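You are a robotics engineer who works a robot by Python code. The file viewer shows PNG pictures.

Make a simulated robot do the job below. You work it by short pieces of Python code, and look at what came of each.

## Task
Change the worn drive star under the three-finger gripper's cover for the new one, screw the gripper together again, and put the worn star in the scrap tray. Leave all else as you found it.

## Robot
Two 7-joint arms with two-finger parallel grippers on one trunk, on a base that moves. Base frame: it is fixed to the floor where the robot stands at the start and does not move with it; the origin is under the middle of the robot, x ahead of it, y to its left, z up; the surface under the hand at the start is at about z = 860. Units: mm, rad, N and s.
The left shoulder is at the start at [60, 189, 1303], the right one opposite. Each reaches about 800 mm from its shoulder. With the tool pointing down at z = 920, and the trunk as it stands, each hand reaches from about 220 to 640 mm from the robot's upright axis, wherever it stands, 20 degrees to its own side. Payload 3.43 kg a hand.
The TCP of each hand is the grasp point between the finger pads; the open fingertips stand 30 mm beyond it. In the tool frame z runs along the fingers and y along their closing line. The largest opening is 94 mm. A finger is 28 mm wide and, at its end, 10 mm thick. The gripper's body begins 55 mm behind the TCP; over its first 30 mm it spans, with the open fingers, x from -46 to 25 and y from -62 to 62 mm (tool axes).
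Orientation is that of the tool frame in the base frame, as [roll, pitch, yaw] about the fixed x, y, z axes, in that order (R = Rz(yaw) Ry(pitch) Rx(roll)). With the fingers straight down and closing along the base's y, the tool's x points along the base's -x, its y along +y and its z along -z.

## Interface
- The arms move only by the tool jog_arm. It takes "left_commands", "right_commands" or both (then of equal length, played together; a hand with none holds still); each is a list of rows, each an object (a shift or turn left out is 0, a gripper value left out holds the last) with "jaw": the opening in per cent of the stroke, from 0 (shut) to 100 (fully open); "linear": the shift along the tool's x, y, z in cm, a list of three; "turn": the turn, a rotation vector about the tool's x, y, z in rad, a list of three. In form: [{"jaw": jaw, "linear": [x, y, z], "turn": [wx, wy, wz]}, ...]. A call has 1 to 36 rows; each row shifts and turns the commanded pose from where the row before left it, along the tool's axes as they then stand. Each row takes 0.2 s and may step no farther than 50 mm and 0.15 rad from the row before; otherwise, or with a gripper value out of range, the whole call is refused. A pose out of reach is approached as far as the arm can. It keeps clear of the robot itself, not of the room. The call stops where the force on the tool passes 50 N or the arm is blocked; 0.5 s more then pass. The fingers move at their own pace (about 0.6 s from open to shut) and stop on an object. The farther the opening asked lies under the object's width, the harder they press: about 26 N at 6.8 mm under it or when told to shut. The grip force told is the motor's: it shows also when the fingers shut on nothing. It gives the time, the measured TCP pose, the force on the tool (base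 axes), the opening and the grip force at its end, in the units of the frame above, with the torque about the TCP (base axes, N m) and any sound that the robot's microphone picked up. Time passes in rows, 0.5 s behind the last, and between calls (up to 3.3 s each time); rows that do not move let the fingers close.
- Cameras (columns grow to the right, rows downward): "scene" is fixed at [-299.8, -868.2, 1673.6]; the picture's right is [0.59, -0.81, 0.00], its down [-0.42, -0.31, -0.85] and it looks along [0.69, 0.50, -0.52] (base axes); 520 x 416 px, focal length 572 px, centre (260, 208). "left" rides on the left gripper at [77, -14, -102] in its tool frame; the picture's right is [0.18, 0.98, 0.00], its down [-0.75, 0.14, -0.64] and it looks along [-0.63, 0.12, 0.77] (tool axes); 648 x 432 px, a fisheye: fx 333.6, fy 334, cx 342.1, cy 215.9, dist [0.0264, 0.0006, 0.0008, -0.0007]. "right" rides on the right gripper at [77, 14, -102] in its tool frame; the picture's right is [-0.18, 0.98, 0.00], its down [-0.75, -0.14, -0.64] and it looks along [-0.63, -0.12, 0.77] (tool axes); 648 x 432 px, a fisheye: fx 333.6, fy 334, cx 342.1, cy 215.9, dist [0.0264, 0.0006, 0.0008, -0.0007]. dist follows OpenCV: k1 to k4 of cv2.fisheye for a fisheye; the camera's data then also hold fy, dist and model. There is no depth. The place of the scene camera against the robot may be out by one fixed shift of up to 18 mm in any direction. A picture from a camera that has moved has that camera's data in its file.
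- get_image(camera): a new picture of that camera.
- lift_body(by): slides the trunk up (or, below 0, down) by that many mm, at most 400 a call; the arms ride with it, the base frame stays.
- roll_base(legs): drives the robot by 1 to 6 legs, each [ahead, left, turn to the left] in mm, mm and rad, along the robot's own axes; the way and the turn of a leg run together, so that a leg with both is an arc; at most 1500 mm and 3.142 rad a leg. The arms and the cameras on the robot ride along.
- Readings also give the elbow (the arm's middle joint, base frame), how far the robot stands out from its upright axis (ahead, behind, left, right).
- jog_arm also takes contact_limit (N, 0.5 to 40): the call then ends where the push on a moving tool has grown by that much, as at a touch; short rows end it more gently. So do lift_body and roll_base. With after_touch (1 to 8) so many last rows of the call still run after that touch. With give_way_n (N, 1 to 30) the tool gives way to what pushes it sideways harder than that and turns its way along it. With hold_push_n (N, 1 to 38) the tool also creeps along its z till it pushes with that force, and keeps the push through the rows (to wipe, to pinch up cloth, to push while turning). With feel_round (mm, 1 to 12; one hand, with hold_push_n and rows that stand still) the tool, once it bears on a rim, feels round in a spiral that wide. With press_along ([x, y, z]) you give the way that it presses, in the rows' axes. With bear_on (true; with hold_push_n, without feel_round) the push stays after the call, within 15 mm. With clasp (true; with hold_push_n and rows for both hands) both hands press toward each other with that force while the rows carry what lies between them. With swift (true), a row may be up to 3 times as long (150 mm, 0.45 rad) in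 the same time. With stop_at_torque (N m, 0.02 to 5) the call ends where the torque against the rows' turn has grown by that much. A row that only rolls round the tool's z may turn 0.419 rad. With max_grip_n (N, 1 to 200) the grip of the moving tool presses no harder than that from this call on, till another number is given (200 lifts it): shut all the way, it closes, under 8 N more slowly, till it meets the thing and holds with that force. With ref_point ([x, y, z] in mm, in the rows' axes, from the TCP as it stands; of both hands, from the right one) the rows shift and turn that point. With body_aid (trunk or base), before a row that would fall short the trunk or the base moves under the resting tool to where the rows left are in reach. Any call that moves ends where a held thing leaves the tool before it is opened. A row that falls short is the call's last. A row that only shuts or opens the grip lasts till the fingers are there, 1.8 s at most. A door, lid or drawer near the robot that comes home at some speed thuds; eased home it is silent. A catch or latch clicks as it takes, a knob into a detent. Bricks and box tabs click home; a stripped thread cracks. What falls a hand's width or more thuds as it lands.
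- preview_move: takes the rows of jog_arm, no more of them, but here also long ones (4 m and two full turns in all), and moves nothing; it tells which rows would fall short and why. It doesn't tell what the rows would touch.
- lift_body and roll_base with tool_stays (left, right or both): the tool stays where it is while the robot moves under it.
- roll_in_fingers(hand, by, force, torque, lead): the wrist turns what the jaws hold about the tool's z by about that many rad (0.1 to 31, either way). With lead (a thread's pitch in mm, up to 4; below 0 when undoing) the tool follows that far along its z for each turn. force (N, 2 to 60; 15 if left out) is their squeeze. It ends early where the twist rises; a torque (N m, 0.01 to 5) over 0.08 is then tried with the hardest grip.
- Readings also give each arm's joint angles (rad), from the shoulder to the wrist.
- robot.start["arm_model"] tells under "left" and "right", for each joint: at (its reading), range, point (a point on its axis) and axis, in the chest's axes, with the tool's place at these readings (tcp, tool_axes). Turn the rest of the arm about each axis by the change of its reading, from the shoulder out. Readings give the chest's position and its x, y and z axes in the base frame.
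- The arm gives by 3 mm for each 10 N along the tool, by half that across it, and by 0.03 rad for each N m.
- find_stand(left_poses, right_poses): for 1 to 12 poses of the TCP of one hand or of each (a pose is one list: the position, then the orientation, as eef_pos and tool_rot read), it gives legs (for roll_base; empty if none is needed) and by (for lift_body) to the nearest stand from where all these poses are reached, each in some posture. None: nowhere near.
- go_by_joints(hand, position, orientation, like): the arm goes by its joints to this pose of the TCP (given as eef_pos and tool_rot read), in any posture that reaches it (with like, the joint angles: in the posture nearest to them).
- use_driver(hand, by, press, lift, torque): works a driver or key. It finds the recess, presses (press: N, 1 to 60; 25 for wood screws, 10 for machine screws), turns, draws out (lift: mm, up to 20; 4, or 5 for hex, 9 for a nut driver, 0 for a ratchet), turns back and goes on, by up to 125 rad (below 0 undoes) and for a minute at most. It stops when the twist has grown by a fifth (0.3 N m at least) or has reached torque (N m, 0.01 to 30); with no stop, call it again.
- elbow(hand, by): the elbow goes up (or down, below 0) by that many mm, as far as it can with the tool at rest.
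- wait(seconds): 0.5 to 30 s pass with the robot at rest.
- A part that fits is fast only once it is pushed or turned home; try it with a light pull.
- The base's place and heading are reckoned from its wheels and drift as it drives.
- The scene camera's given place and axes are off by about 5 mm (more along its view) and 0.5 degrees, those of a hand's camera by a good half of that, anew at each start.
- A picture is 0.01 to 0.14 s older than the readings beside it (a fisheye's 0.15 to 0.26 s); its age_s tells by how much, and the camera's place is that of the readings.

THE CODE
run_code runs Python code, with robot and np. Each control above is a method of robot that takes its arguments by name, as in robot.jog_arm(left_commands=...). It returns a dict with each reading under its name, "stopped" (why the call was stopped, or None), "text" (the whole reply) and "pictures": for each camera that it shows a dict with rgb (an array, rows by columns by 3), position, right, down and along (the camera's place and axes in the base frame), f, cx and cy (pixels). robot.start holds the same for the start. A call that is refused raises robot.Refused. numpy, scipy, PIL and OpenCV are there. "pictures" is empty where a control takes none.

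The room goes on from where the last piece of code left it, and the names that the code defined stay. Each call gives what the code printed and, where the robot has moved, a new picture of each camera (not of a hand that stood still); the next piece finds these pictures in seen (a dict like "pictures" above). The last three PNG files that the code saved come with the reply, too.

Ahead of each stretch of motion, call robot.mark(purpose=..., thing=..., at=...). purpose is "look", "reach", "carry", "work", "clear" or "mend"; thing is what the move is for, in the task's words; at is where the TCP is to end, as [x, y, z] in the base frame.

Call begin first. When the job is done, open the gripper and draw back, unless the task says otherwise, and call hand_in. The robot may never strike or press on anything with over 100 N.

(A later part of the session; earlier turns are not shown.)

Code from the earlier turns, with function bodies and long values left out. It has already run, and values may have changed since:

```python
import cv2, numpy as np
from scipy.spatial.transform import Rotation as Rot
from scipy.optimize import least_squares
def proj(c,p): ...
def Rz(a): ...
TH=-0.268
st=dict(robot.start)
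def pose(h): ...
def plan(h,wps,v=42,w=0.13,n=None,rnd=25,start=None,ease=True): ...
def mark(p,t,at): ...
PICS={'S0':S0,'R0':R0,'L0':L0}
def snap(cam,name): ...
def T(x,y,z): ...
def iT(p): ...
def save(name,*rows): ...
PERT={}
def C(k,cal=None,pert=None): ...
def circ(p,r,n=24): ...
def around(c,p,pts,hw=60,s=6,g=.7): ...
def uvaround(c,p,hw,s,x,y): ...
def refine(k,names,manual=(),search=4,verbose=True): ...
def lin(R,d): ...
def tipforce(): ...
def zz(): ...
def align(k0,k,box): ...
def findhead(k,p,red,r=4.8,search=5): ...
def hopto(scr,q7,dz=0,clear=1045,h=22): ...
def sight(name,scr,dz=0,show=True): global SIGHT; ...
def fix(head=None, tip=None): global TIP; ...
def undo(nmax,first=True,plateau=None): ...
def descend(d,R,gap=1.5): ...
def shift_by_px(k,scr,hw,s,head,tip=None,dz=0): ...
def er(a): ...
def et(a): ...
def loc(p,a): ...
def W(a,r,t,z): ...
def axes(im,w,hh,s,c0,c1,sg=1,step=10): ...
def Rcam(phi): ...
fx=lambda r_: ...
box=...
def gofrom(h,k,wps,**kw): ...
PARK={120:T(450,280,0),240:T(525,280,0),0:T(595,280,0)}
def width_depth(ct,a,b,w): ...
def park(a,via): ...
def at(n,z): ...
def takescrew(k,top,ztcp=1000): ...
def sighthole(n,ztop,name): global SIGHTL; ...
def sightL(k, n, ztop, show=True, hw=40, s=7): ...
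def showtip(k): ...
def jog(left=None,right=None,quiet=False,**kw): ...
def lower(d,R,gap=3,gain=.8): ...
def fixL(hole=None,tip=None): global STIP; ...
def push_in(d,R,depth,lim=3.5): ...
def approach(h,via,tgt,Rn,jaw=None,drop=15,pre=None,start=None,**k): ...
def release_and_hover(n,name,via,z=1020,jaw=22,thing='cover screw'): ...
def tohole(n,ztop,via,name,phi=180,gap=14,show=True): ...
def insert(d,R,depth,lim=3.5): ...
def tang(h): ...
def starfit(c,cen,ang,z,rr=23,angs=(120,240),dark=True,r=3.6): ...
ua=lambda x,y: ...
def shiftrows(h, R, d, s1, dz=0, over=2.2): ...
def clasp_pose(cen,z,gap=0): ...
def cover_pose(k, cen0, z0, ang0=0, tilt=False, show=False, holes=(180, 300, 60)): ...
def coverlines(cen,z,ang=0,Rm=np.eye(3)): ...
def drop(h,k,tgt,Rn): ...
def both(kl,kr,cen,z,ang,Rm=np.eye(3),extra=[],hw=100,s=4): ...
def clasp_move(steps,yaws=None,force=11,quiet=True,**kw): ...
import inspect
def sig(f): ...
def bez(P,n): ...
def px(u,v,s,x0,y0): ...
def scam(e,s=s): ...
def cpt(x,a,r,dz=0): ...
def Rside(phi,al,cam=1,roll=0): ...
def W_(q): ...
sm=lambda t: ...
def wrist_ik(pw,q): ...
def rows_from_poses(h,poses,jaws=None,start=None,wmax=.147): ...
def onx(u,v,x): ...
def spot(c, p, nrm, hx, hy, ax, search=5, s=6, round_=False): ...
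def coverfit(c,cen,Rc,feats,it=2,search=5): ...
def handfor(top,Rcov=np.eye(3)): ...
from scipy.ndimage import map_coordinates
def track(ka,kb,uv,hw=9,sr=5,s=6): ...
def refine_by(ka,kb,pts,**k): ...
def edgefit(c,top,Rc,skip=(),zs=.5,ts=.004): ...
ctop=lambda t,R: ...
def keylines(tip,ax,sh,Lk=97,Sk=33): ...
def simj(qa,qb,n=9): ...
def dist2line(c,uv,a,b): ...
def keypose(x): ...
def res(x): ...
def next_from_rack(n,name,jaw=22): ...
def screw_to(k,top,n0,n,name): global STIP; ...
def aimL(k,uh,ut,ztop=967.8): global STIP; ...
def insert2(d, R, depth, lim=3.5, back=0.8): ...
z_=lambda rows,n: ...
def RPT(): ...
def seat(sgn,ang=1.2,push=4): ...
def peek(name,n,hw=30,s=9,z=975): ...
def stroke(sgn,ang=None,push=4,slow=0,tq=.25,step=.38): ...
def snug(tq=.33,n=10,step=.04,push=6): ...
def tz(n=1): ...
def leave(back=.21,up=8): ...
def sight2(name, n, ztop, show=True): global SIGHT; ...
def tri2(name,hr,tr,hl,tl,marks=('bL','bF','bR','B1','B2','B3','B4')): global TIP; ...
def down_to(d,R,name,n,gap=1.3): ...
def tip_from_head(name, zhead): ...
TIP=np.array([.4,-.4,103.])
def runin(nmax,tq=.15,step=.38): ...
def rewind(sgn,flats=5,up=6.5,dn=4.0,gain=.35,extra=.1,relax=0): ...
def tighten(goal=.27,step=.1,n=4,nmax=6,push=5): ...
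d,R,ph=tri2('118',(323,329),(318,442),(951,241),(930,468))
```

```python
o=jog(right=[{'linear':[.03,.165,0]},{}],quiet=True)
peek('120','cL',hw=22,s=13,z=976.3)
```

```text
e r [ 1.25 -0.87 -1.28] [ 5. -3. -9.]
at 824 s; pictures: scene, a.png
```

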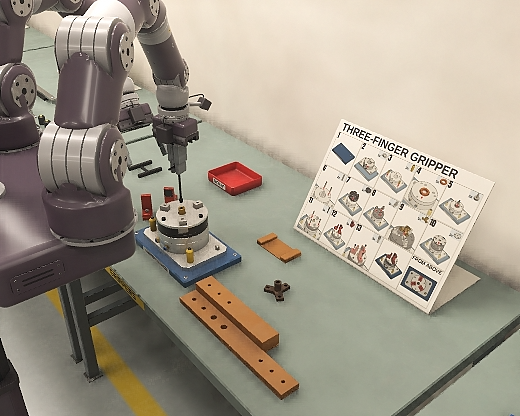

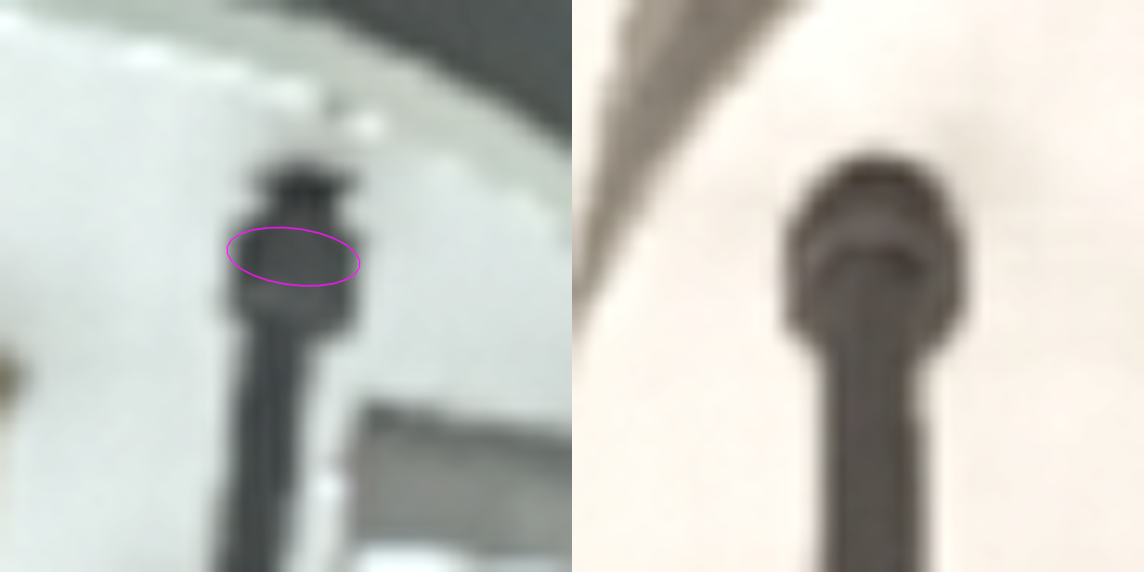

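```python
p,R=pose('right'); mark('work','cover screw',p-[0,0,7]); print(zz()-TIP[2])
def stroke(sgn,ang=None,push=4,slow=0,tq=.25,step=.38,pre=None):
    q7=st['right_joint angles'][6]
    if ang is None: ang=2.75-sgn*q7
    rows=(pre or [])+[{'turn':[0,0,sgn*.12]}]*slow; rest=ang-.12*slow
    if rest>0: n=int(np.ceil(rest/step)); rows+=[{'turn':[0,0,sgn*rest/n]}]*n
    o=jog(right=rows+[{}],hold_push_n=push,stop_at_torque=tq,quiet=True,ref_point=RPT()); p,R=pose('right')
    print('  stroke',round(st['right_joint angles'][6]-q7,2),'q7',st['right_joint angles'][6],'tip force',tipforce().round(1),'Tz',tz(),'tip z',round(zz()-TIP[2],1),'open',st['right_opening'],o['stopped'] and o['stopped'][:60],[l_ for l_ in o['text'].split('\n') if 'sound' in l_ or 'heard' in l_])
    return o
o=stroke(1,slow=9,step=.34,tq=.2,pre=[{'linear':[.07,0,0]}])
peek('121','cL',hw=22,s=13,z=976.3)
```

```text
976.5380351533859
  stroke 5.46 q7 2.751 tip force [-1.1 -1.1 -2.8] Tz -0.009 tip z 971.9 open 4.5 None []
at 830 s; pictures: scene, right, a.png
```

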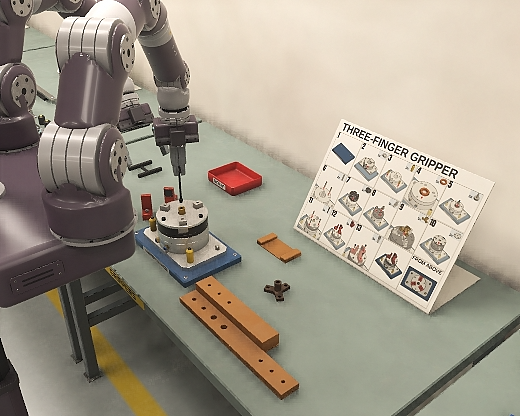

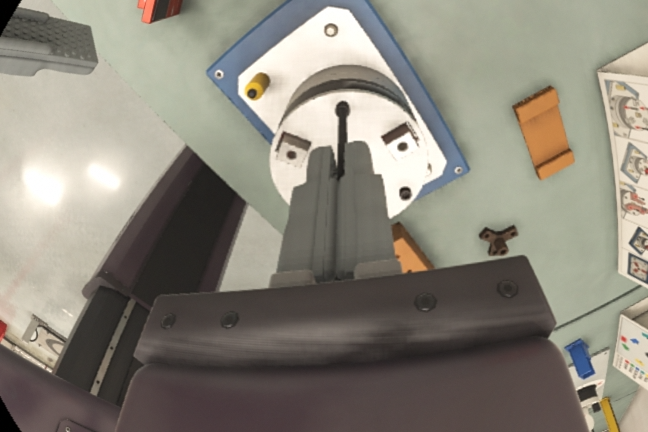

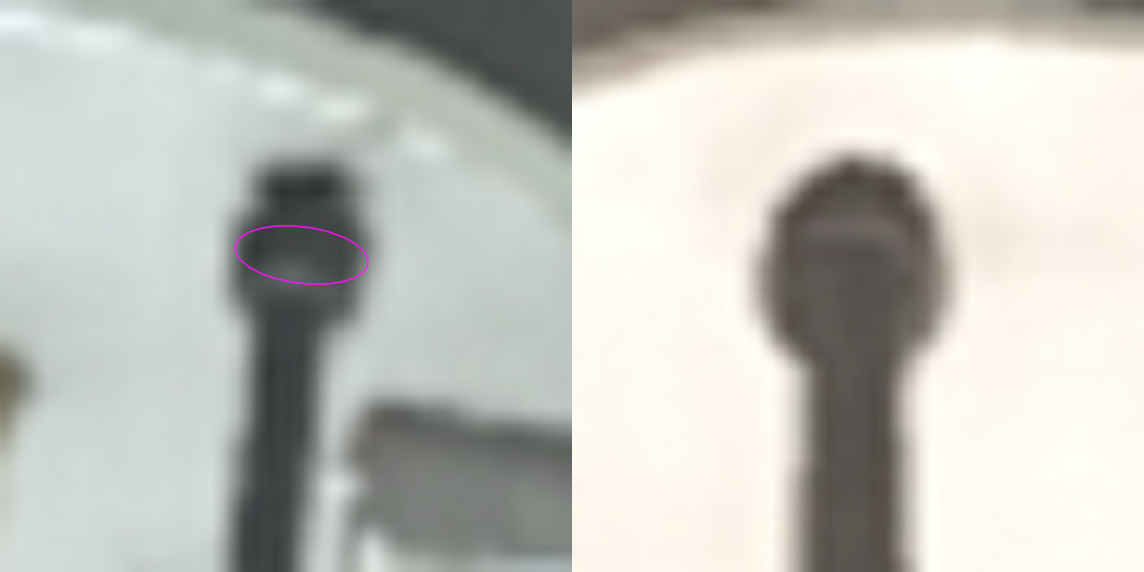

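```python
def runin(nmax,tq=.2,step=.38):
    for i in range(nmax):
        f=rewind(1,dn=4.0,extra=.08)
        if f[2]<-3:
            print('  not in at once'); o=stroke(1,slow=9,tq=tq,step=step)
        else: o=stroke(1,tq=tq,step=step,slow=1)
        if o['stopped'] or tz()<-.07: break
    return o
o=runin(5)
peek('122','cL',hw=22,s=13,z=974.3)
```

```text
e r [ 1.16  0.05 -0.81] [ 3. -6.  3.]
  set in: tip force [-0.5 -0.6  0. ] tip z 974.1 q7 -2.564 None
  stroke 5.32 q7 2.756 tip force [-0.7 -0.5 -5.2] Tz -0.04 tip z 971.3 open 4.5 None []
   e r [-1.14 -0.75 -0.  ] [11. -8.  5.]
  set in: tip force [-0.3 -0.6 -0.3] tip z 972.9 q7 -2.571 None
  stroke 5.33 q7 2.756 tip force [ 0.5 -0.3 -3.2] Tz -0.03 tip z 969.9 open 4.5 None []
   e r [ 0.64 -0.12 -2.  ] [-1.  4. -1.]
  set in: tip force [-0.6 -1.5 -0.2] tip z 970.8 q7 -2.56 None
  stroke 5.31 q7 2.751 tip force [ 0.1 -0.5 -4.1] Tz -0.02 tip z 969.0 open 4.5 None []
   e r [-0.99  0.23 -0.1 ] [-1. -9.  1.]
  set in: tip force [ 0.8  0.3 -1.2] tip z 971.2 q7 -2.557 None
  stroke 5.29 q7 2.737 tip force [-0.1 -0.1 -4.3] Tz -0.13 tip z 971.3 open 4.6 None []
at 860 s; pictures: scene, a.png
```

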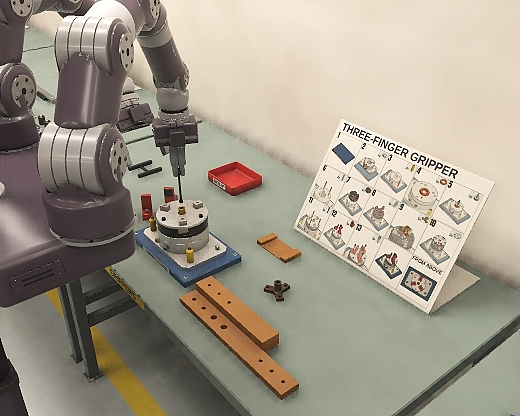

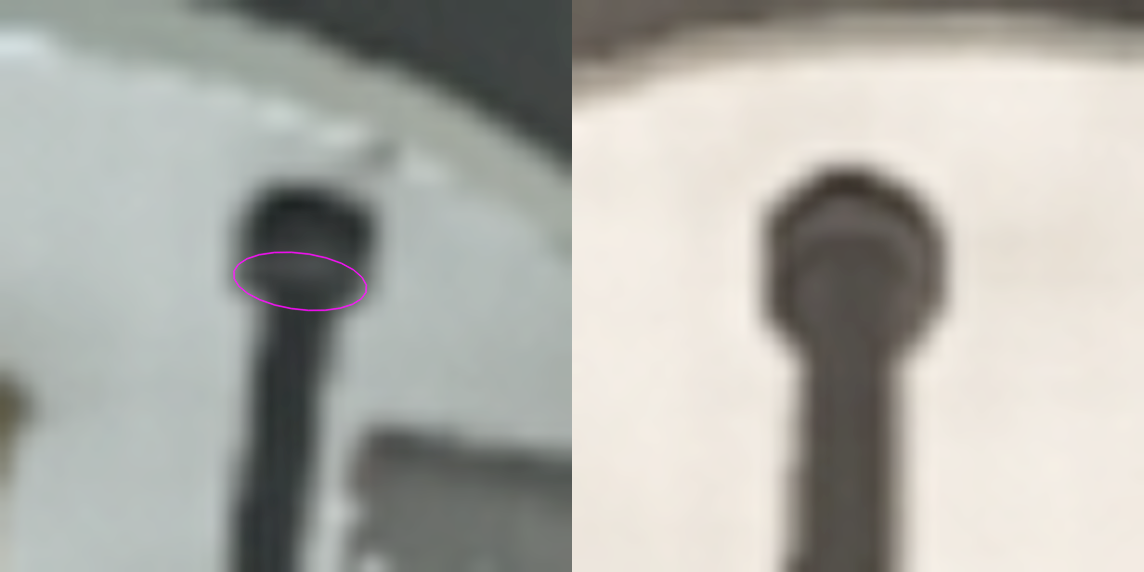

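```python
f=rewind(1,flats=3,dn=4.5,extra=.12,relax=.08)
def finish(tq=.27,ang=None,step=.11):
    q7=st['right_joint angles'][6]; n=min(34,int((2.9-q7)/step)) if ang is None else int(ang/step)
    o=jog(right=[{'turn':[0,0,step]}]*n+[{}],hold_push_n=5,stop_at_torque=tq+tz(),quiet=True,ref_point=RPT())
    print('  finish',round(st['right_joint angles'][6]-q7,2),'q7',st['right_joint angles'][6],'Tz',tz(),'tip z',round(zz()-TIP[2],1),'force',tipforce().round(1),'open',st['right_opening'],o['stopped'] and o['stopped'][:60],[l_ for l_ in o['text'].split('\n') if 'heard' in l_])
    return o
o=finish(.3)
```

```text
e r [-0.07 -1.77  1.09] [-2. -3.  5.]
  set in: tip force [-0.3  0.4 -4.6] tip z 974.6 q7 -0.524 None
  finish 3.41 q7 2.882 Tz -0.24 tip z 970.6 force [-0.3 -0.8 -3.8] open 4.6 None []
at 870 s; pictures: scene, right
```

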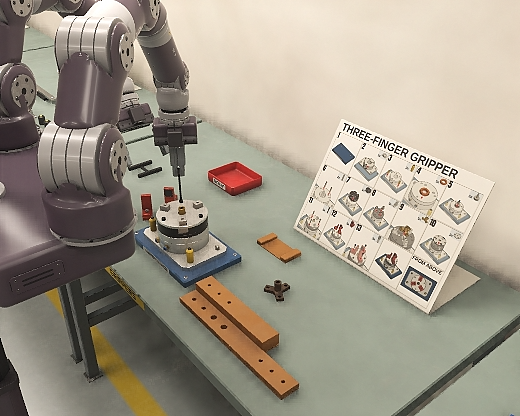

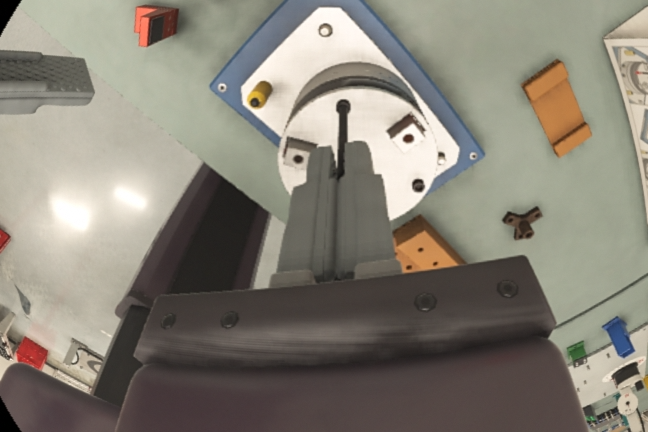

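```python
f=rewind(1,flats=1,dn=4.5,extra=.19,relax=.14)
o=finish(.3)
```

```text
e r [-0.18 -1.7   2.1 ] [ 6. -3. -5.]
  set in: tip force [-0.1 -0.9 -9.5] tip z 974.1 q7 1.646 None
  finish 1.21 q7 2.855 Tz -0.11 tip z 971.3 force [ 0.9  0.  -4. ] open 4.5 None []
at 874 s; pictures: scene
```

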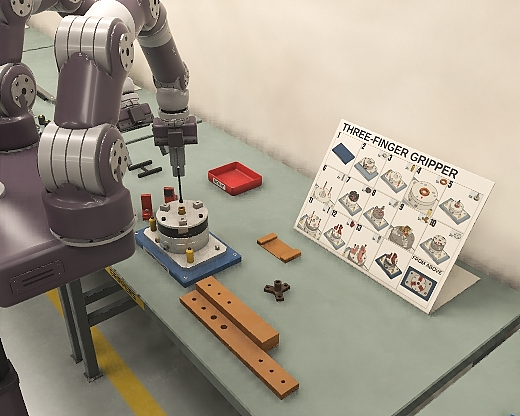

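```python
o=jog(right=[{'turn':[0,0,-.1]},{'linear':[0,0,-.4]},{},{'turn':[0,0,-.38]},{'turn':[0,0,-.38]},{'turn':[0,0,-.38]},{}],quiet=True,ref_point=RPT())
print(st['right_joint angles'][6],zz()-TIP[2],tipforce())
peek('123','cL',hw=22,s=13,z=974.3)
```

```text
e r [-0.03 -0.17 -3.11] [-5. -3.  6.]
1.623 972.9033197685383 [-1.56  1.08  0.1 ]
at 876 s; pictures: scene, right, a.png
```

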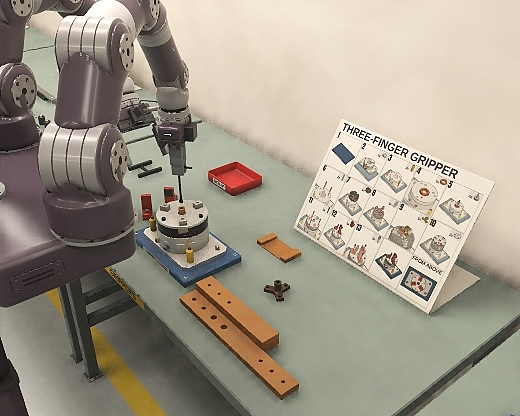

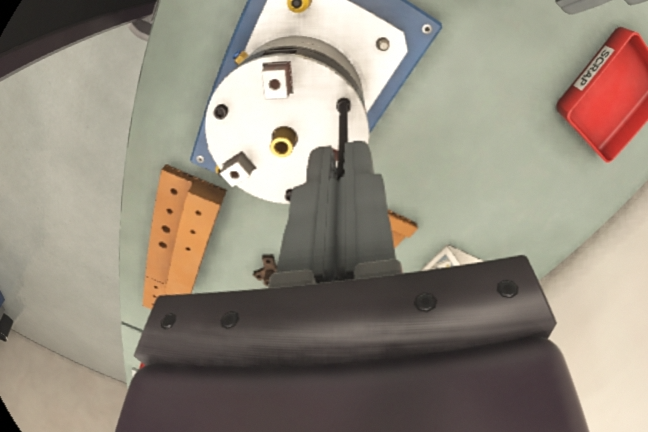

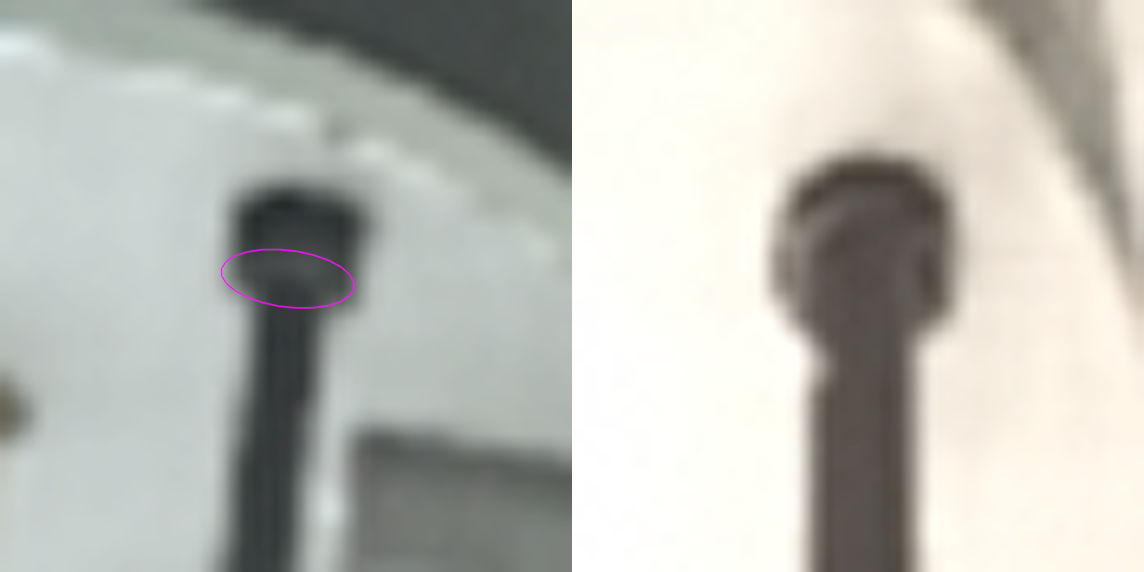

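```python
print(tz())
for rows in ([{},{},{}]+[{'turn':[0,0,.04]}]*6+[{}],):
    o=jog(right=rows,hold_push_n=6,stop_at_torque=.33,quiet=True,ref_point=RPT())
    print('  q7',st['right_joint angles'][6],'Tz',tz(),'tip z',round(zz()-TIP[2],1),'force',tipforce().round(1),'open',st['right_opening'],o['stopped'])
```

```text
0.059
  q7 1.855 Tz 0.02 tip z 971.0 force [-0.1 -0.  -7.2] open 4.5 None
at 878 s; pictures: scene, right
```

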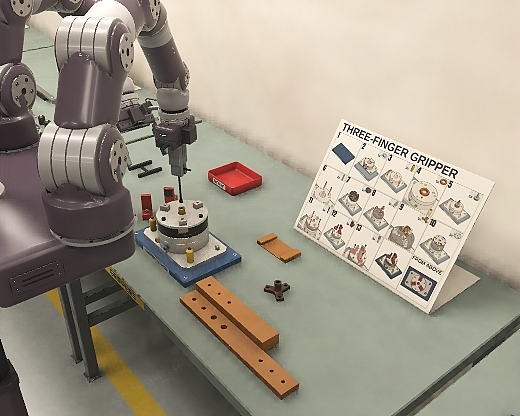

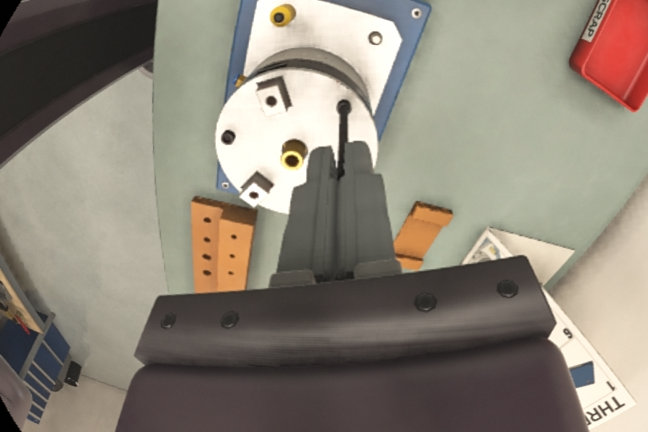

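```python
mark('mend','cover screw',pose('right')[0])
f=rewind(1,flats=3,up=7,dn=4.5,extra=.08)
q7=st['right_joint angles'][6]
rows=[{},{'turn':[0,0,.04]},{'turn':[0,0,.06]}]+[{'turn':[0,0,.12]}]*30+[{}]
o=jog(right=rows,hold_push_n=6,stop_at_torque=.3,quiet=True,ref_point=RPT())
print('  q7',st['right_joint angles'][6],'turned',st['right_joint angles'][6]-q7,'Tz',tz(),'tip z',round(zz()-TIP[2],1),'force',tipforce().round(1),'open',st['right_opening'],o['stopped'],[l_ for l_ in o['text'].split('\n') if 'heard' in l_])
```

```text
e r [0.49 1.18 0.6 ] [-2.  3. -2.]
  set in: tip force [ 0.8  0.8 -9.4] tip z 974.4 q7 -1.361 None
  q7 1.262 turned 2.623 Tz -0.04 tip z 971.6 force [ 0.7 -0.9 -0.1] open 4.6 stopped in row 25 (right hand): the torque grew by the amount asked; the commanded pose is now the measured one []
at 890 s; pictures: scene, right
```

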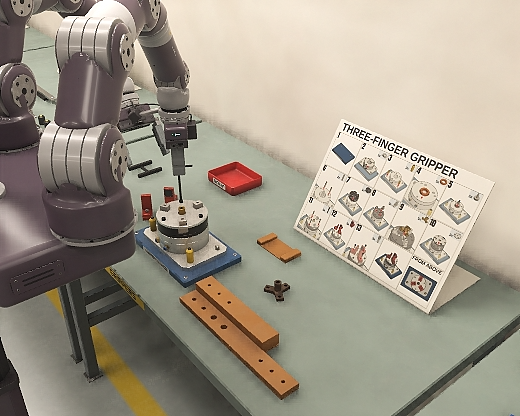

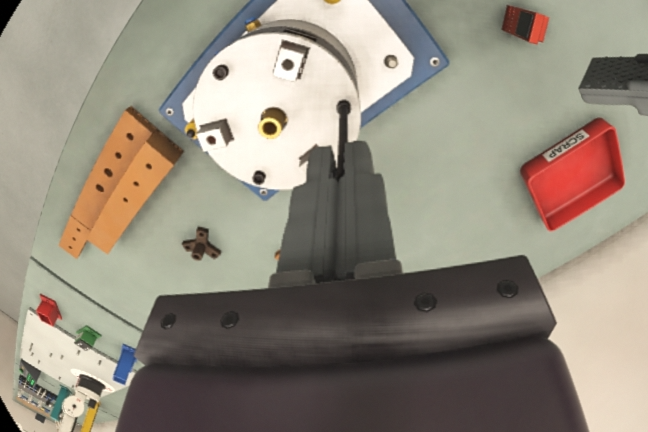

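```python
print({a:iT(v).round(1) if np.ndim(v)==1 else v for a,v in PARK.items()} if isinstance(PARK,dict) else PARK)
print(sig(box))
for k in('L94','L96','L97','L99','L100'):
    if k not in PERT: refine(k,['bL','bR','bF','B1','B2','B3','B4'],search=5,verbose=False)
P3=[T(445,288,885),T(520,270,885),T(600,287,885)]
save('a.png',*[[around(C(k),p_,[],45,5) for p_ in P3] for k in('L94','L97','R119')])
# earlier side views of the mounted fingers
print([k for k in PICS if k[0]=='L'][:70])
```

```text
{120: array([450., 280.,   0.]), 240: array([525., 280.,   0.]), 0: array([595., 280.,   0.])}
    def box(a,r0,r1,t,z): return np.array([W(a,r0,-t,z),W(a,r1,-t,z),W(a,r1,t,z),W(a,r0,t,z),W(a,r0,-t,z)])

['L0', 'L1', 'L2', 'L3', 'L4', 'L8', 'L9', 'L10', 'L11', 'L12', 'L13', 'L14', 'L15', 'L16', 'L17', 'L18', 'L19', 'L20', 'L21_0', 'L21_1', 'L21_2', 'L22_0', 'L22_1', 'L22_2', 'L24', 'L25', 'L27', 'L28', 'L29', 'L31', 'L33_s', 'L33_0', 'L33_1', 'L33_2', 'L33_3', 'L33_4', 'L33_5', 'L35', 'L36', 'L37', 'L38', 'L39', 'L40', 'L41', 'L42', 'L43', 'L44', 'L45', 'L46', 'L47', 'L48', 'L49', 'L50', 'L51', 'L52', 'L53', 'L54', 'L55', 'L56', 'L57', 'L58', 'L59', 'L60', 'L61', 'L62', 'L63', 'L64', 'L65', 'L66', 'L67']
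at 890 s; pictures: a.png
```

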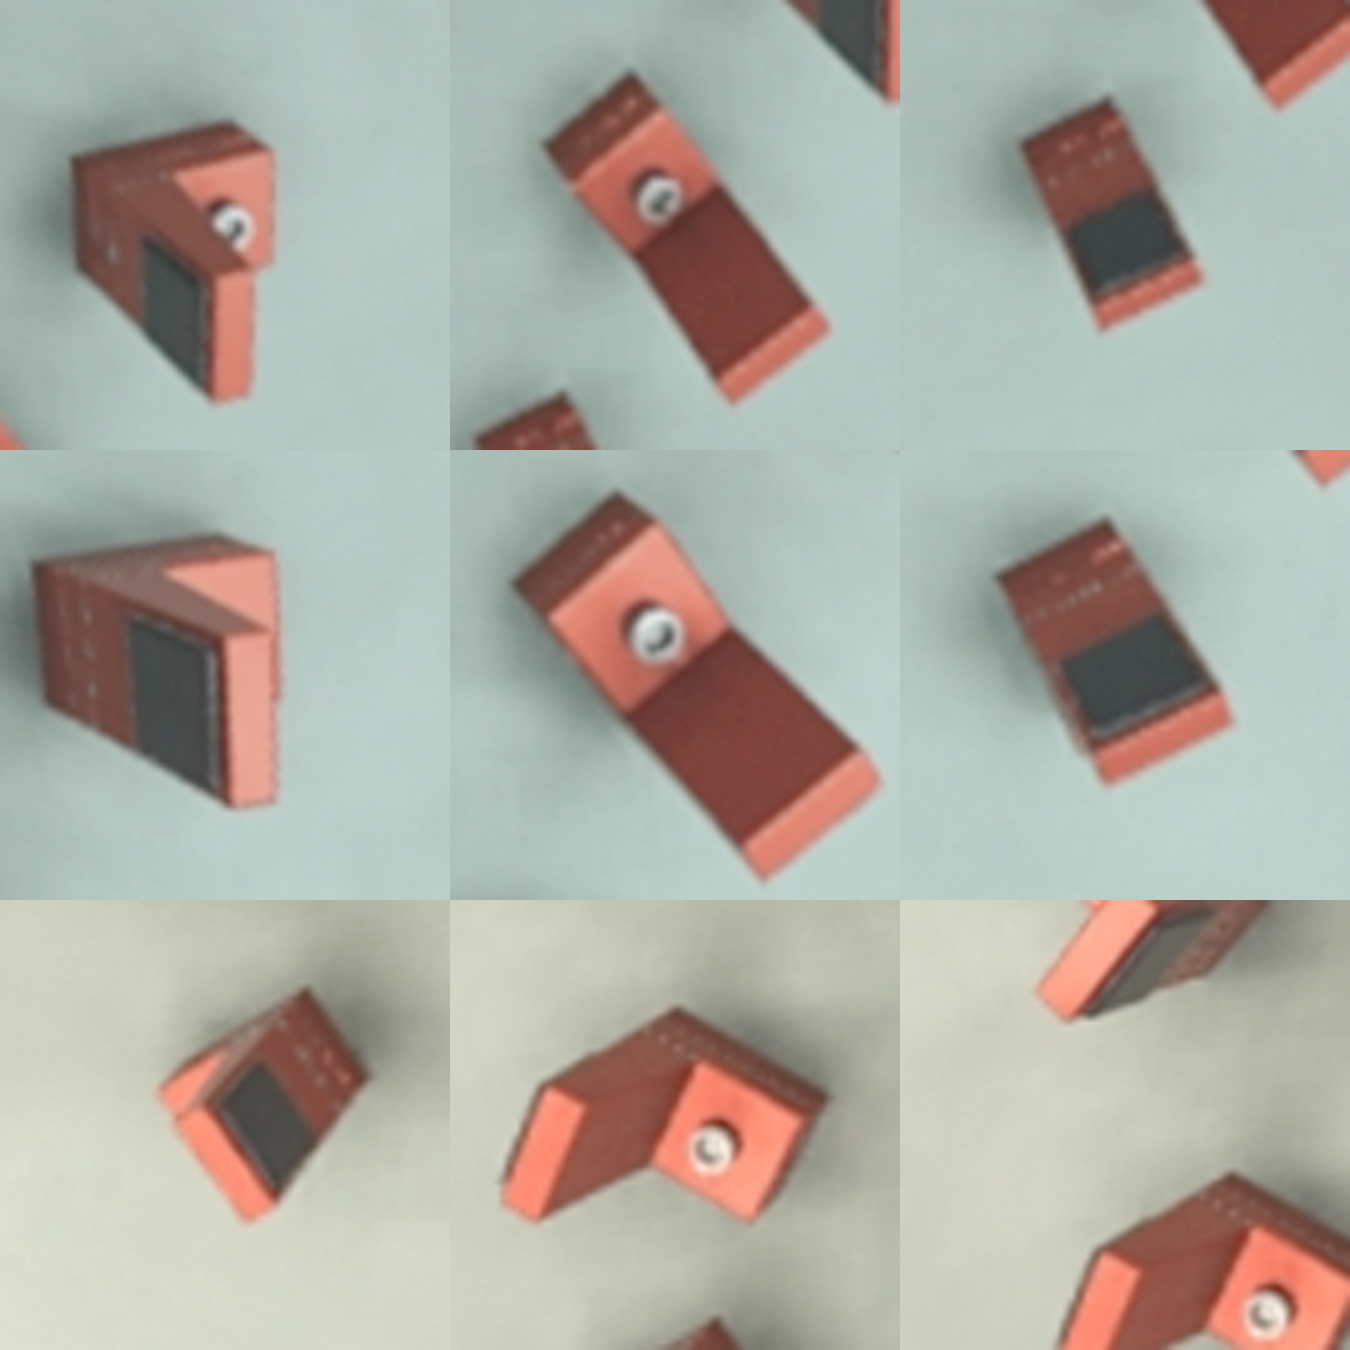

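```python
refine('R119',['bF','bR','B1','B2','B3','B4'],search=4,verbose=False)
def U_(k,u,v,row): return uvaround(C(k),P3[1],45,5,u-450,v-450*row)
# model points: (r,t sign,z) keys ; r: 0 inner,1 post base outer,2 foot outer,3 post top outer ; z: 0 bottom,1 foot top,2 post top
ob=[]
for k,row,pts in(('L94',0,{(2,-1,0):(632,70),(2,1,0):(543,145),(2,-1,1):(664,109),(2,1,1):(573,188),(1,-1,1):(721,185),(1,1,1):(636,258),(3,-1,2):(812,303),(3,1,2):(717,378),(0,-1,2):(831,327),(0,1,2):(733,405),'h':(657,199)}),
                 ('L97',1,{(2,-1,0):(618,491),(2,1,0):(511,581),(2,-1,1):(660,524),(2,1,1):(549,618),(1,-1,1):(731,626),(1,1,1):(627,716),(3,-1,2):(861,748),(3,1,2):(741,847),(0,-1,2):(883,781),(0,1,2):(763,882),'h':(657,635)}),
                 ('R119',2,{(1,1,1):(698,1062),(2,1,1):(802,1116),(2,-1,1):(752,1222),(1,-1,1):(651,1166),(0,1,0):(679,1006),(2,1,0):(830,1097),(0,1,2):(550,1085),(3,1,2):(587,1104),(3,-1,2):(538,1222),(0,-1,2):(502,1206),'h':(711,1152)})):
    ob+=[(k,key,U_(k,*uv,row)) for key,uv in pts.items()]
def mp(key,m):
    if key=='h': return np.array([0,0,m[7]])
    return np.array([m[key[0]],key[1]*m[4],(0,m[5],m[6])[key[2]]])
def f(x):
    R=Rz(TH+x[3]); return np.ravel([proj(C(k),x[:3]+R@mp(key,x[4:]))-uv for k,key,uv in ob])
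r_=least_squares(f,np.r_[T(515,262,860),np.radians(240),-24,-12,14,-17,12.6,18,58,23],loss='soft_l1',f_scale=.5)
print(iT(r_.x[:3]),np.degrees(r_.x[3]),'r',r_.x[4:8],'w',r_.x[8],'z',r_.x[9:]); print(r_.fun.round(1))
FM=r_.x[4:].copy(); F240=r_.x[:4].copy()
def flines(p,R,m=None,head=True):
    m=FM if m is None else m
    L_=[]
    for s_ in(-1,1): L_.append(np.array([mp(k_,m) for k_ in[(0,s_,0),(2,s_,0),(2,s_,1),(1,s_,1),(3,s_,2),(0,s_,2),(0,s_,0)]]))
    for k_ in[(0,0),(2,0),(2,1),(1,1),(3,2),(0,2)]: L_.append(np.array([mp((k_[0],s_,k_[1]),m) for s_ in(-1,1)]))
    if head: L_.append(circ([0,0,m[7]],4.3))
    return [l_@R.T+p for l_ in L_]
save('a.png',[around(C(k),P3[1],flines(F240[:3],Rz(TH+F240[3])),45,5) for k in('L94','L97','R119')])
```

```text
[514.7  262.22 863.  ] 240.28069132967764 r [-25.5  -12.09  12.41 -17.35] w 12.525747688315867 z [17.25 56.13 22.71]
[ 0.2 -0.3  0.2 -0.2  0.5  0.   0.  -0.2  0.3 -0.8 -0.8 -0.6  0.9  0.2  0.   0.7  0.3 -0.1  0.4 -0.5  0.6 -0.1 -0.6  0.1 -0.3  0.6 -0.3 -0.  -0.3
  0.5 -0.  -0.  -0.8  0.3 -0.5  0.  -0.5  0.1 -0.8  0.3 -0.5 -0.4 -0.3  0.2 -0.2 -0.2 -0.2  1.2 -0.5  0.4 -0.4 -0.1 -0.5  0.2  0.1 -0.  -0.4  0.4
 -0.3  0.9  0.1  0.2  0.1 -0.7  0.2  0. ]
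at 890 s; pictures: a.png
```

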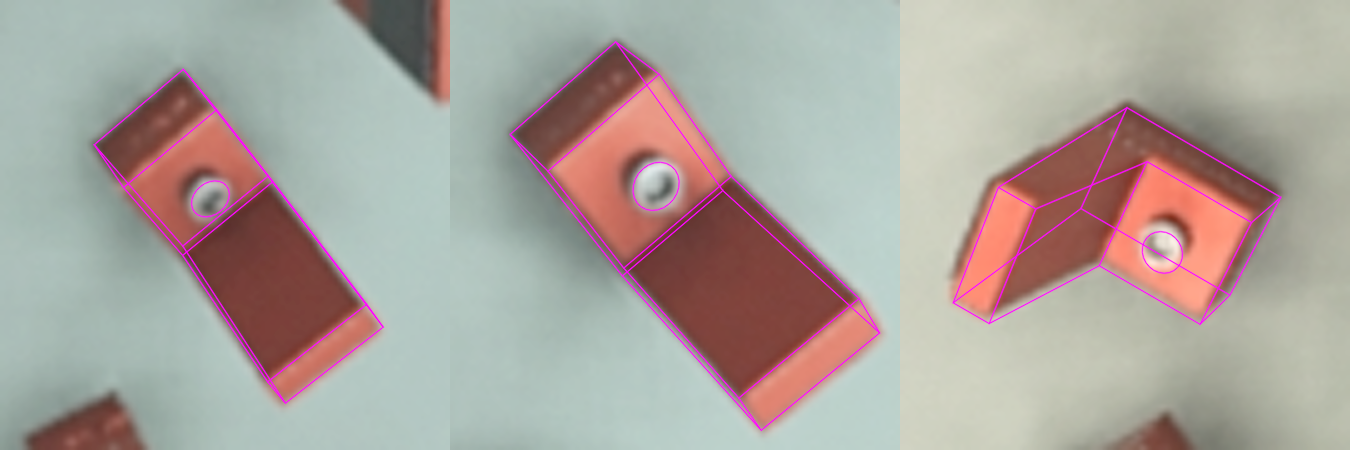

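```python
def fedges(m=None):
    m=FM if m is None else m; E=[]
    for s_ in(-1,1):
        P_=[mp(k_,m) for k_ in[(0,s_,0),(2,s_,0),(2,s_,1),(1,s_,1),(3,s_,2),(0,s_,2),(0,s_,0)]]; E+=list(zip(P_[:-1],P_[1:]))
    for k_ in[(0,0),(2,0),(2,1),(1,1),(3,2),(0,2)]: E.append(tuple(mp((k_[0],s_,k_[1]),m) for s_ in(-1,1)))
    return E
def in_finger(Q,m,tol=.35):
    x,y,z=Q[...,0],Q[...,1],Q[...,2]; xo=np.where(z<m[5]-tol,m[2],m[1]+(m[3]-m[1])*(z-m[5])/(m[6]-m[5]))
    return (abs(y)<m[4]-tol)&(z>tol)&(z<m[6]-tol)&(x>m[0]+tol)&(x<xo-tol)|((np.hypot(x,y)<5)&(z>m[5])&(z<m[7]+.5))
def in_grip(Qt,op):
    x,y,z=Qt[...,0],abs(Qt[...,1]),Qt[...,2]
    return ((abs(x)<15)&(z<31)&(z>-60)&(y>op/2-np.where(z<5,2.5,.3))&(y<op/2+np.where(z<5,17,11)))|((z<-52)&(x<27)&(x>-50)&(y<66))
def ffit(ks,p,R,op=None,sig=(3,3,.3,.002,.002,.1),srs=(4,2.5,1.5),show=None,zfix=None,hw=55,s=6):
    S=[(a+(b-a)*t,(b-a)/np.linalg.norm(b-a)) for a,b in fedges() for t in np.linspace(.12,.88,max(3,int(np.linalg.norm(b-a)/3)))]
    P_=np.array([s_[0] for s_ in S]); D_=np.array([s_[1] for s_ in S]); x=np.zeros(6); sig=np.array(sig,float)
    PR=lambda x:(p+x[:3],Rot.from_rotvec(x[3:]).as_matrix()@R)
    for sr in srs:
        obs=[]; p1,R1=PR(x)
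        for k in ks:
            c=C(k); Wp=P_@R1.T+p1; dr=c['position']-Wp; dr/=np.linalg.norm(dr,axis=1)[:,None]; tt=np.r_[np.arange(.8,12,.4),np.arange(12,130,1.5)]; Q=Wp[:,None]+dr[:,None]*tt[None,:,None]
            vis=~in_finger((Q-p1)@R1,FM).any(1)
            if op and k in op: pt,Rt=c['tool']; vis&=~in_grip((Q-pt)@Rt,op[k]).any(1)
            uv=proj(c,Wp); t=proj(c,Wp+D_@R1.T*.5)-uv; t/=np.linalg.norm(t,axis=1)[:,None]; n=np.c_[-t[:,1],t[:,0]]
            vis&=(uv[:,0]>5)&(uv[:,0]<642)&(uv[:,1]>4)&(uv[:,1]<427)
            ss=np.arange(-sr,sr+.01,.125); G=uv[:,None]+n[:,None]*ss[None,:,None]; f=(c['rgb']/255.)**.8*255
            g=np.sqrt(sum(np.gradient(map_coordinates(f[...,j],[G[...,1],G[...,0]],order=3,mode='nearest'),ss,axis=1)**2 for j in range(3)))
            i=(g*np.exp(-.5*(ss/sr/1.2)**2)).argmax(1); gm=g[np.arange(len(i)),i]; ok=vis&(gm>12)&(i>0)&(i<len(ss)-1)
            obs.append((c,P_[ok],(uv+n*ss[i][:,None])[ok],n[ok],np.clip(gm[ok]/35,.3,1)))
        def f(x):
            p1,R1=PR(x); return np.r_[np.concatenate([((proj(c,Pq@R1.T+p1)-U)*n).sum(1)*w_/.6 for c,Pq,U,n,w_ in obs]),x/sig]
        r_=least_squares(f,x,loss='cauchy',x_scale=[1,1,1,.02,.02,.02]); x=r_.x
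    p1,R1=PR(x); print('  n',[len(o_[1]) for o_ in obs],'med',np.median(abs(r_.fun)).round(2),'at',iT(p1).round(2),'yaw',np.degrees(np.arctan2(*iT(R1[:,0])[1::-1])).round(1),'lean',(iT(R1[:,2])[:2]*1000).round())
    if show: save(show,[around(C(k),p1+R1@[-8,0,22],flines(p1,R1),hw,s) for k in ks])
    return p1,R1
def fcorners(k,i,row,pts,yaw):
    U=[uvaround(C(k),P3[i],45,5,u-450*i,v-450*row) for u,v in pts.values()]
    r_=least_squares(lambda x:np.ravel([proj(C(k),np.r_[x[:2],862]+Rz(TH+x[2])@mp(key,FM))-u for key,u in zip(pts,U)]),np.r_[P3[i][:2],np.radians(yaw)]); print(r_.fun.round(1))
    return np.r_[r_.x[:2],862],Rz(TH+r_.x[2])
FG={240:(F240[:3],Rz(TH+F240[3]))}
FG[120]=fcorners('L97',0,1,{(0,1,2):(223,636),(3,1,2):(269,632),(3,-1,2):(279,802),(0,-1,2):(229,808),(0,1,0):(32,563),(0,-1,0):(46,705),(2,1,0):(218,535)},120)
FG[0]=fcorners('L97',2,1,{(3,1,2):(1235,722),(3,-1,2):(1108,787),(0,-1,0):(996,577),(0,1,0):(1108,518)},45)
for a,nm in((0,'a.png'),(120,'b.png'),(240,'c.png')):
    FG[a]=ffit(['L94','L97','L100','R119'][:(4 if a else 3)],*FG[a],sig=(3,3,2,.002,.002,.1),show=nm,hw=40,s=4)
```

```text
[ 0.2  0.6  0.2 -0.  -0.9 -0.7  0.3 -0.2  0.   0.2  0.3  0.1 -0.2  0.1]
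[-0.4 -0.   0.  -0.1  0.4  0.   0.  -0. ]
  n [83, 104, 106] med 0.37 at [606.64 290.39 862.7 ] yaw 45.6 lean [ 1. -1.]
  n [107, 112, 104, 105] med 0.42 at [445.14 290.99 861.97] yaw 120.3 lean [-1.  4.]
  n [128, 128, 127, 120] med 0.41 at [515.13 262.51 861.97] yaw -119.6 lean [10. 10.]
at 890 s; pictures: a.png, b.png, c.png
```

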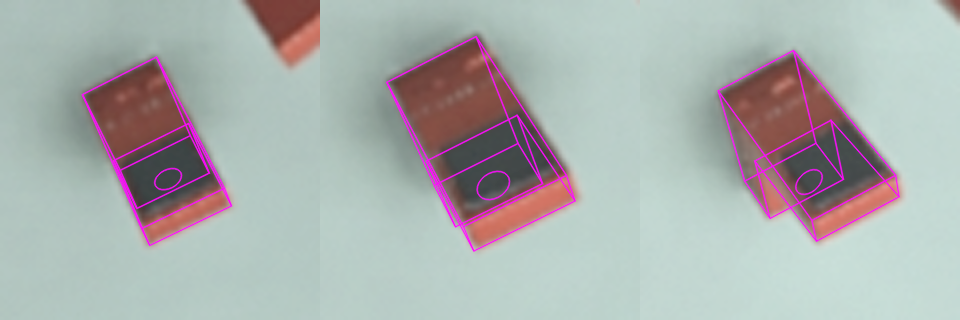

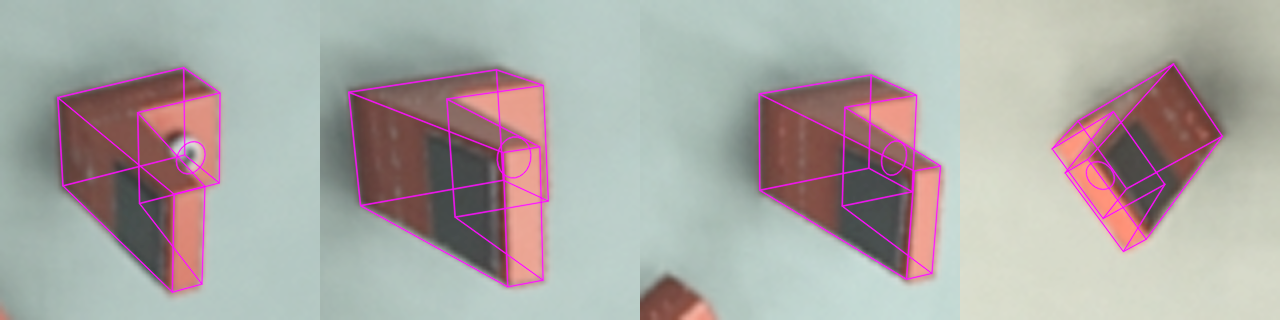

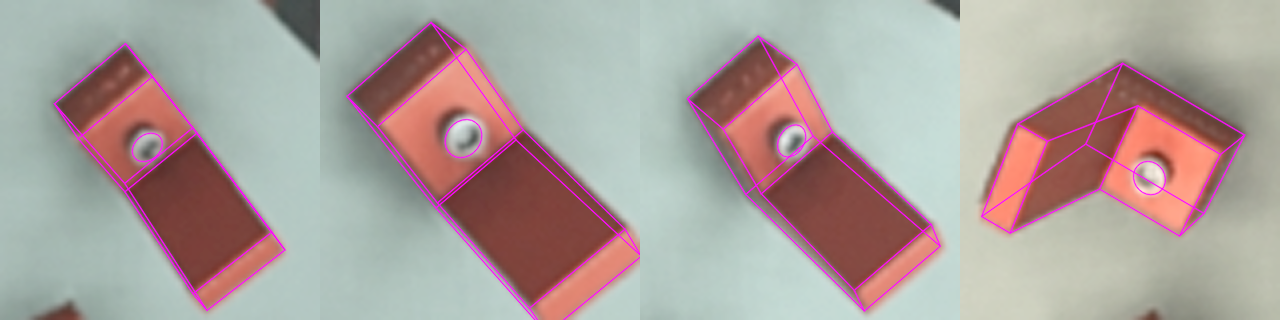

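```python
GRIPF=np.array([-17.5,0,FM[6]+5.])
def fgrip(a):
    p,R=FG[a]; yaw=np.degrees(np.arctan2(*iT(R[:,0])[1::-1])); return np.r_[p[:2],862]+upright_z(R)@GRIPF,Rcam(yaw)
def upright_z(R): return Rz(np.arctan2(R[1,0],R[0,0]))
pg,Rg=fgrip(0); print(iT(pg))
pr,Rr=pose('right'); pl,Rl=pose('left')
pre=[{'turn':[0,0,-.08]},{'linear':[0,0,-.4]},{'linear':[0,0,-.6]}]
rr=pre+plan('right',[(pr+[0,0,38],Rr,None),(T(520,-150,1108),Rcam(180),None)],rnd=25,start=(pr+[0,0,10],Rr@Rz(-.08)))
ll=approach('left',[],pg+[0,0,36],Rg,jaw=42,drop=12)
n_=max(len(ll),len(rr)); print(len(ll),len(rr),robot.preview_move(left_commands=z_(ll,n_),right_commands=z_(rr,n_))['text'])
mark('reach','finger',pg)
o=jog(ll,rr)
snap('left','L124'); snap('right','R124')
FG[0]=ffit(['L124'],*FG[0],op={'L124':42},sig=(3,3,.5,.002,.002,.1),show='a.png',hw=70,s=5)
```

```text
[594.39 277.89 923.13]
14 12 every row is in reach
t 893.2 stopped: None
  left [647.8, 107.9, 958.3] [-3.139, 0.001, 0.529] F [-1.1, 0.3, -0.7] T [0.01, -0.02, 0.01] open 41.8 0.1 q [0.232, 0.579, 1.089, 1.011, -0.005, 0.466, -2.564]
  right [460.7, -285.1, 1104.6] [3.137, 0.004, 2.876] F [0.3, -0.2, 0.3] T [0.02, 0.01, 0.02] open 4.5 26.7 q [-0.124, 0.171, 0.679, 1.868, 0.014, 0.417, 0.099]
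  > left joints allow a turn about the tool's z of: [0.349, -5.585]
  > right joints allow a turn about the tool's z of: [2.793, -2.967]
   e l [ 3.49 -4.03 -0.95] [-7.  5. -2.]
   e r [-0.28 -2.92 -3.4 ] [ 5. -4.  2.]
  n [112] med 0.4 at [605.56 291.8  864.93] yaw 44.6 lean [64. 53.]
at 893 s; pictures: scene, right, left, a.png
```

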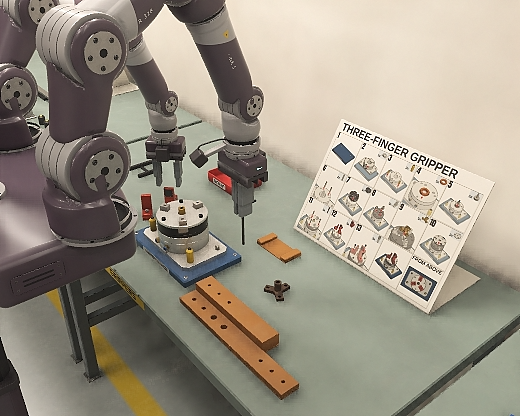

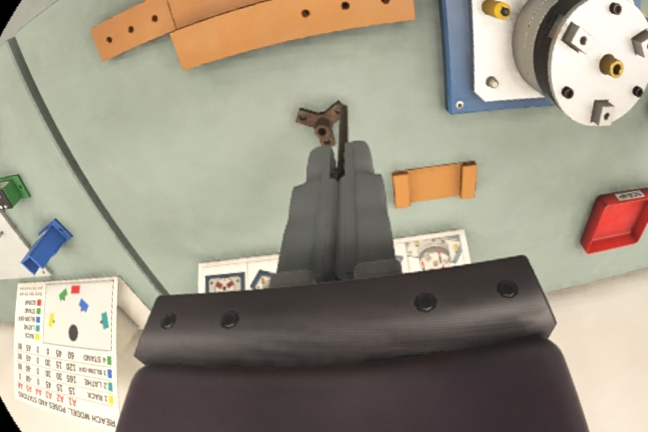

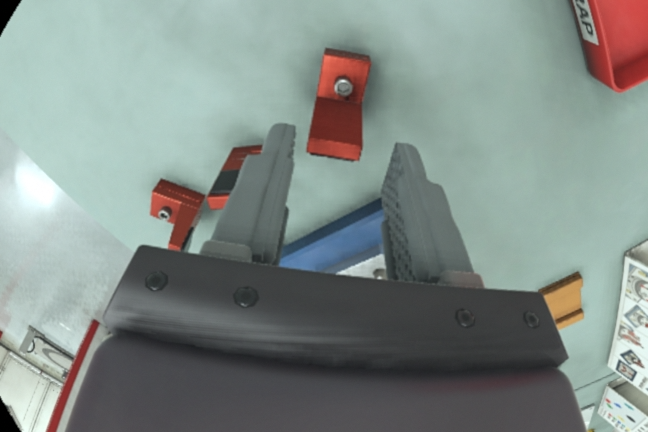

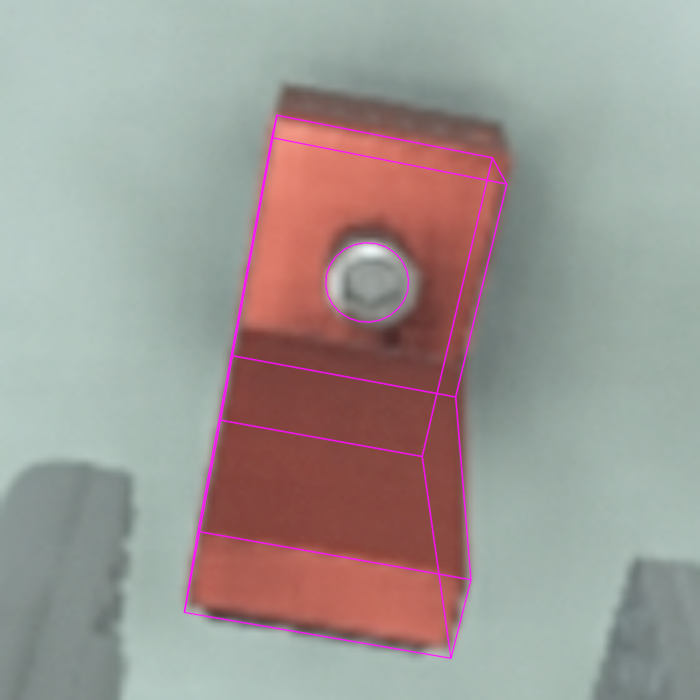

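```python
cc=FG[0][0]+FG[0][1]@[-8,0,22]
pts={(2,1,0):(285,84),(2,-1,0):(501,123),(2,1,1):(277,117),(2,-1,1):(513,161),(1,1,1):(241,327),(1,-1,1):(467,368),(3,1,2):(201,531),(3,-1,2):(470,577),(0,1,2):(189,598),(0,-1,2):(453,644),'h':(372,284)}
ob2=[('L124',key,uvaround(C('L124'),cc,70,5,*uv)) for key,uv in pts.items()]
def f(x):
    m=x[8:]; r=[proj(C(k),x[:3]+Rz(TH+x[3])@mp(key,m))-uv for k,key,uv in ob]+[2*(proj(C(k),x[4:7]+Rz(TH+x[7])@mp(key,m))-uv) for k,key,uv in ob2]
    return np.r_[np.ravel(r),(m[4]-12.55)*10]
r_=least_squares(f,np.r_[F240,T(606.6,290.4,862),np.radians(45.6),FM],loss='soft_l1',f_scale=.7); x=r_.x
print(iT(x[:3]),iT(x[4:7]),np.degrees(x[7]),'model',x[8:]); print((r_.fun[-23:-1]/2).round(1))
FM=x[8:].copy()
src=inspect.getsource(ffit).replace("return np.r_[np.concatenate([((proj(c,Pq@R1.T+p1)-U)*n).sum(1)*w_/.6 for c,Pq,U,n,w_ in obs]),x/sig]","e=np.concatenate([((proj(c,Pq@R1.T+p1)-U)*n).sum(1)*w_/.6 for c,Pq,U,n,w_ in obs]); return np.r_[np.sign(e)*np.sqrt(np.log1p(e*e)),x/sig]").replace("loss='cauchy',","")
exec(src)
FG[0]=ffit(['L124'],x[4:7],Rz(TH+x[7]),op={'L124':42},sig=(3,3,2,.003,.003,.1),srs=(2,1.5),show='a.png',hw=70,s=5)
```

```text
[516.02 264.52 862.84] [606.67 292.14 863.06] 45.32067090694707 model [-22.43  -9.11  15.11 -14.99  12.56  17.57  56.3   20.65]
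[ 0.  -0.1  0.3  0.3 -0.  -0.1  0.2  0.  -0.1  0.2 -0.4 -0.1  0.   0.  -0.  -0.2  0.3  0.5 -0.1 -0.  -0.7 -1. ]
  n [127] med 0.28 at [606.65 292.78 864.2 ] yaw 44.9 lean [ 2. -2.]
at 893 s; pictures: a.png
```

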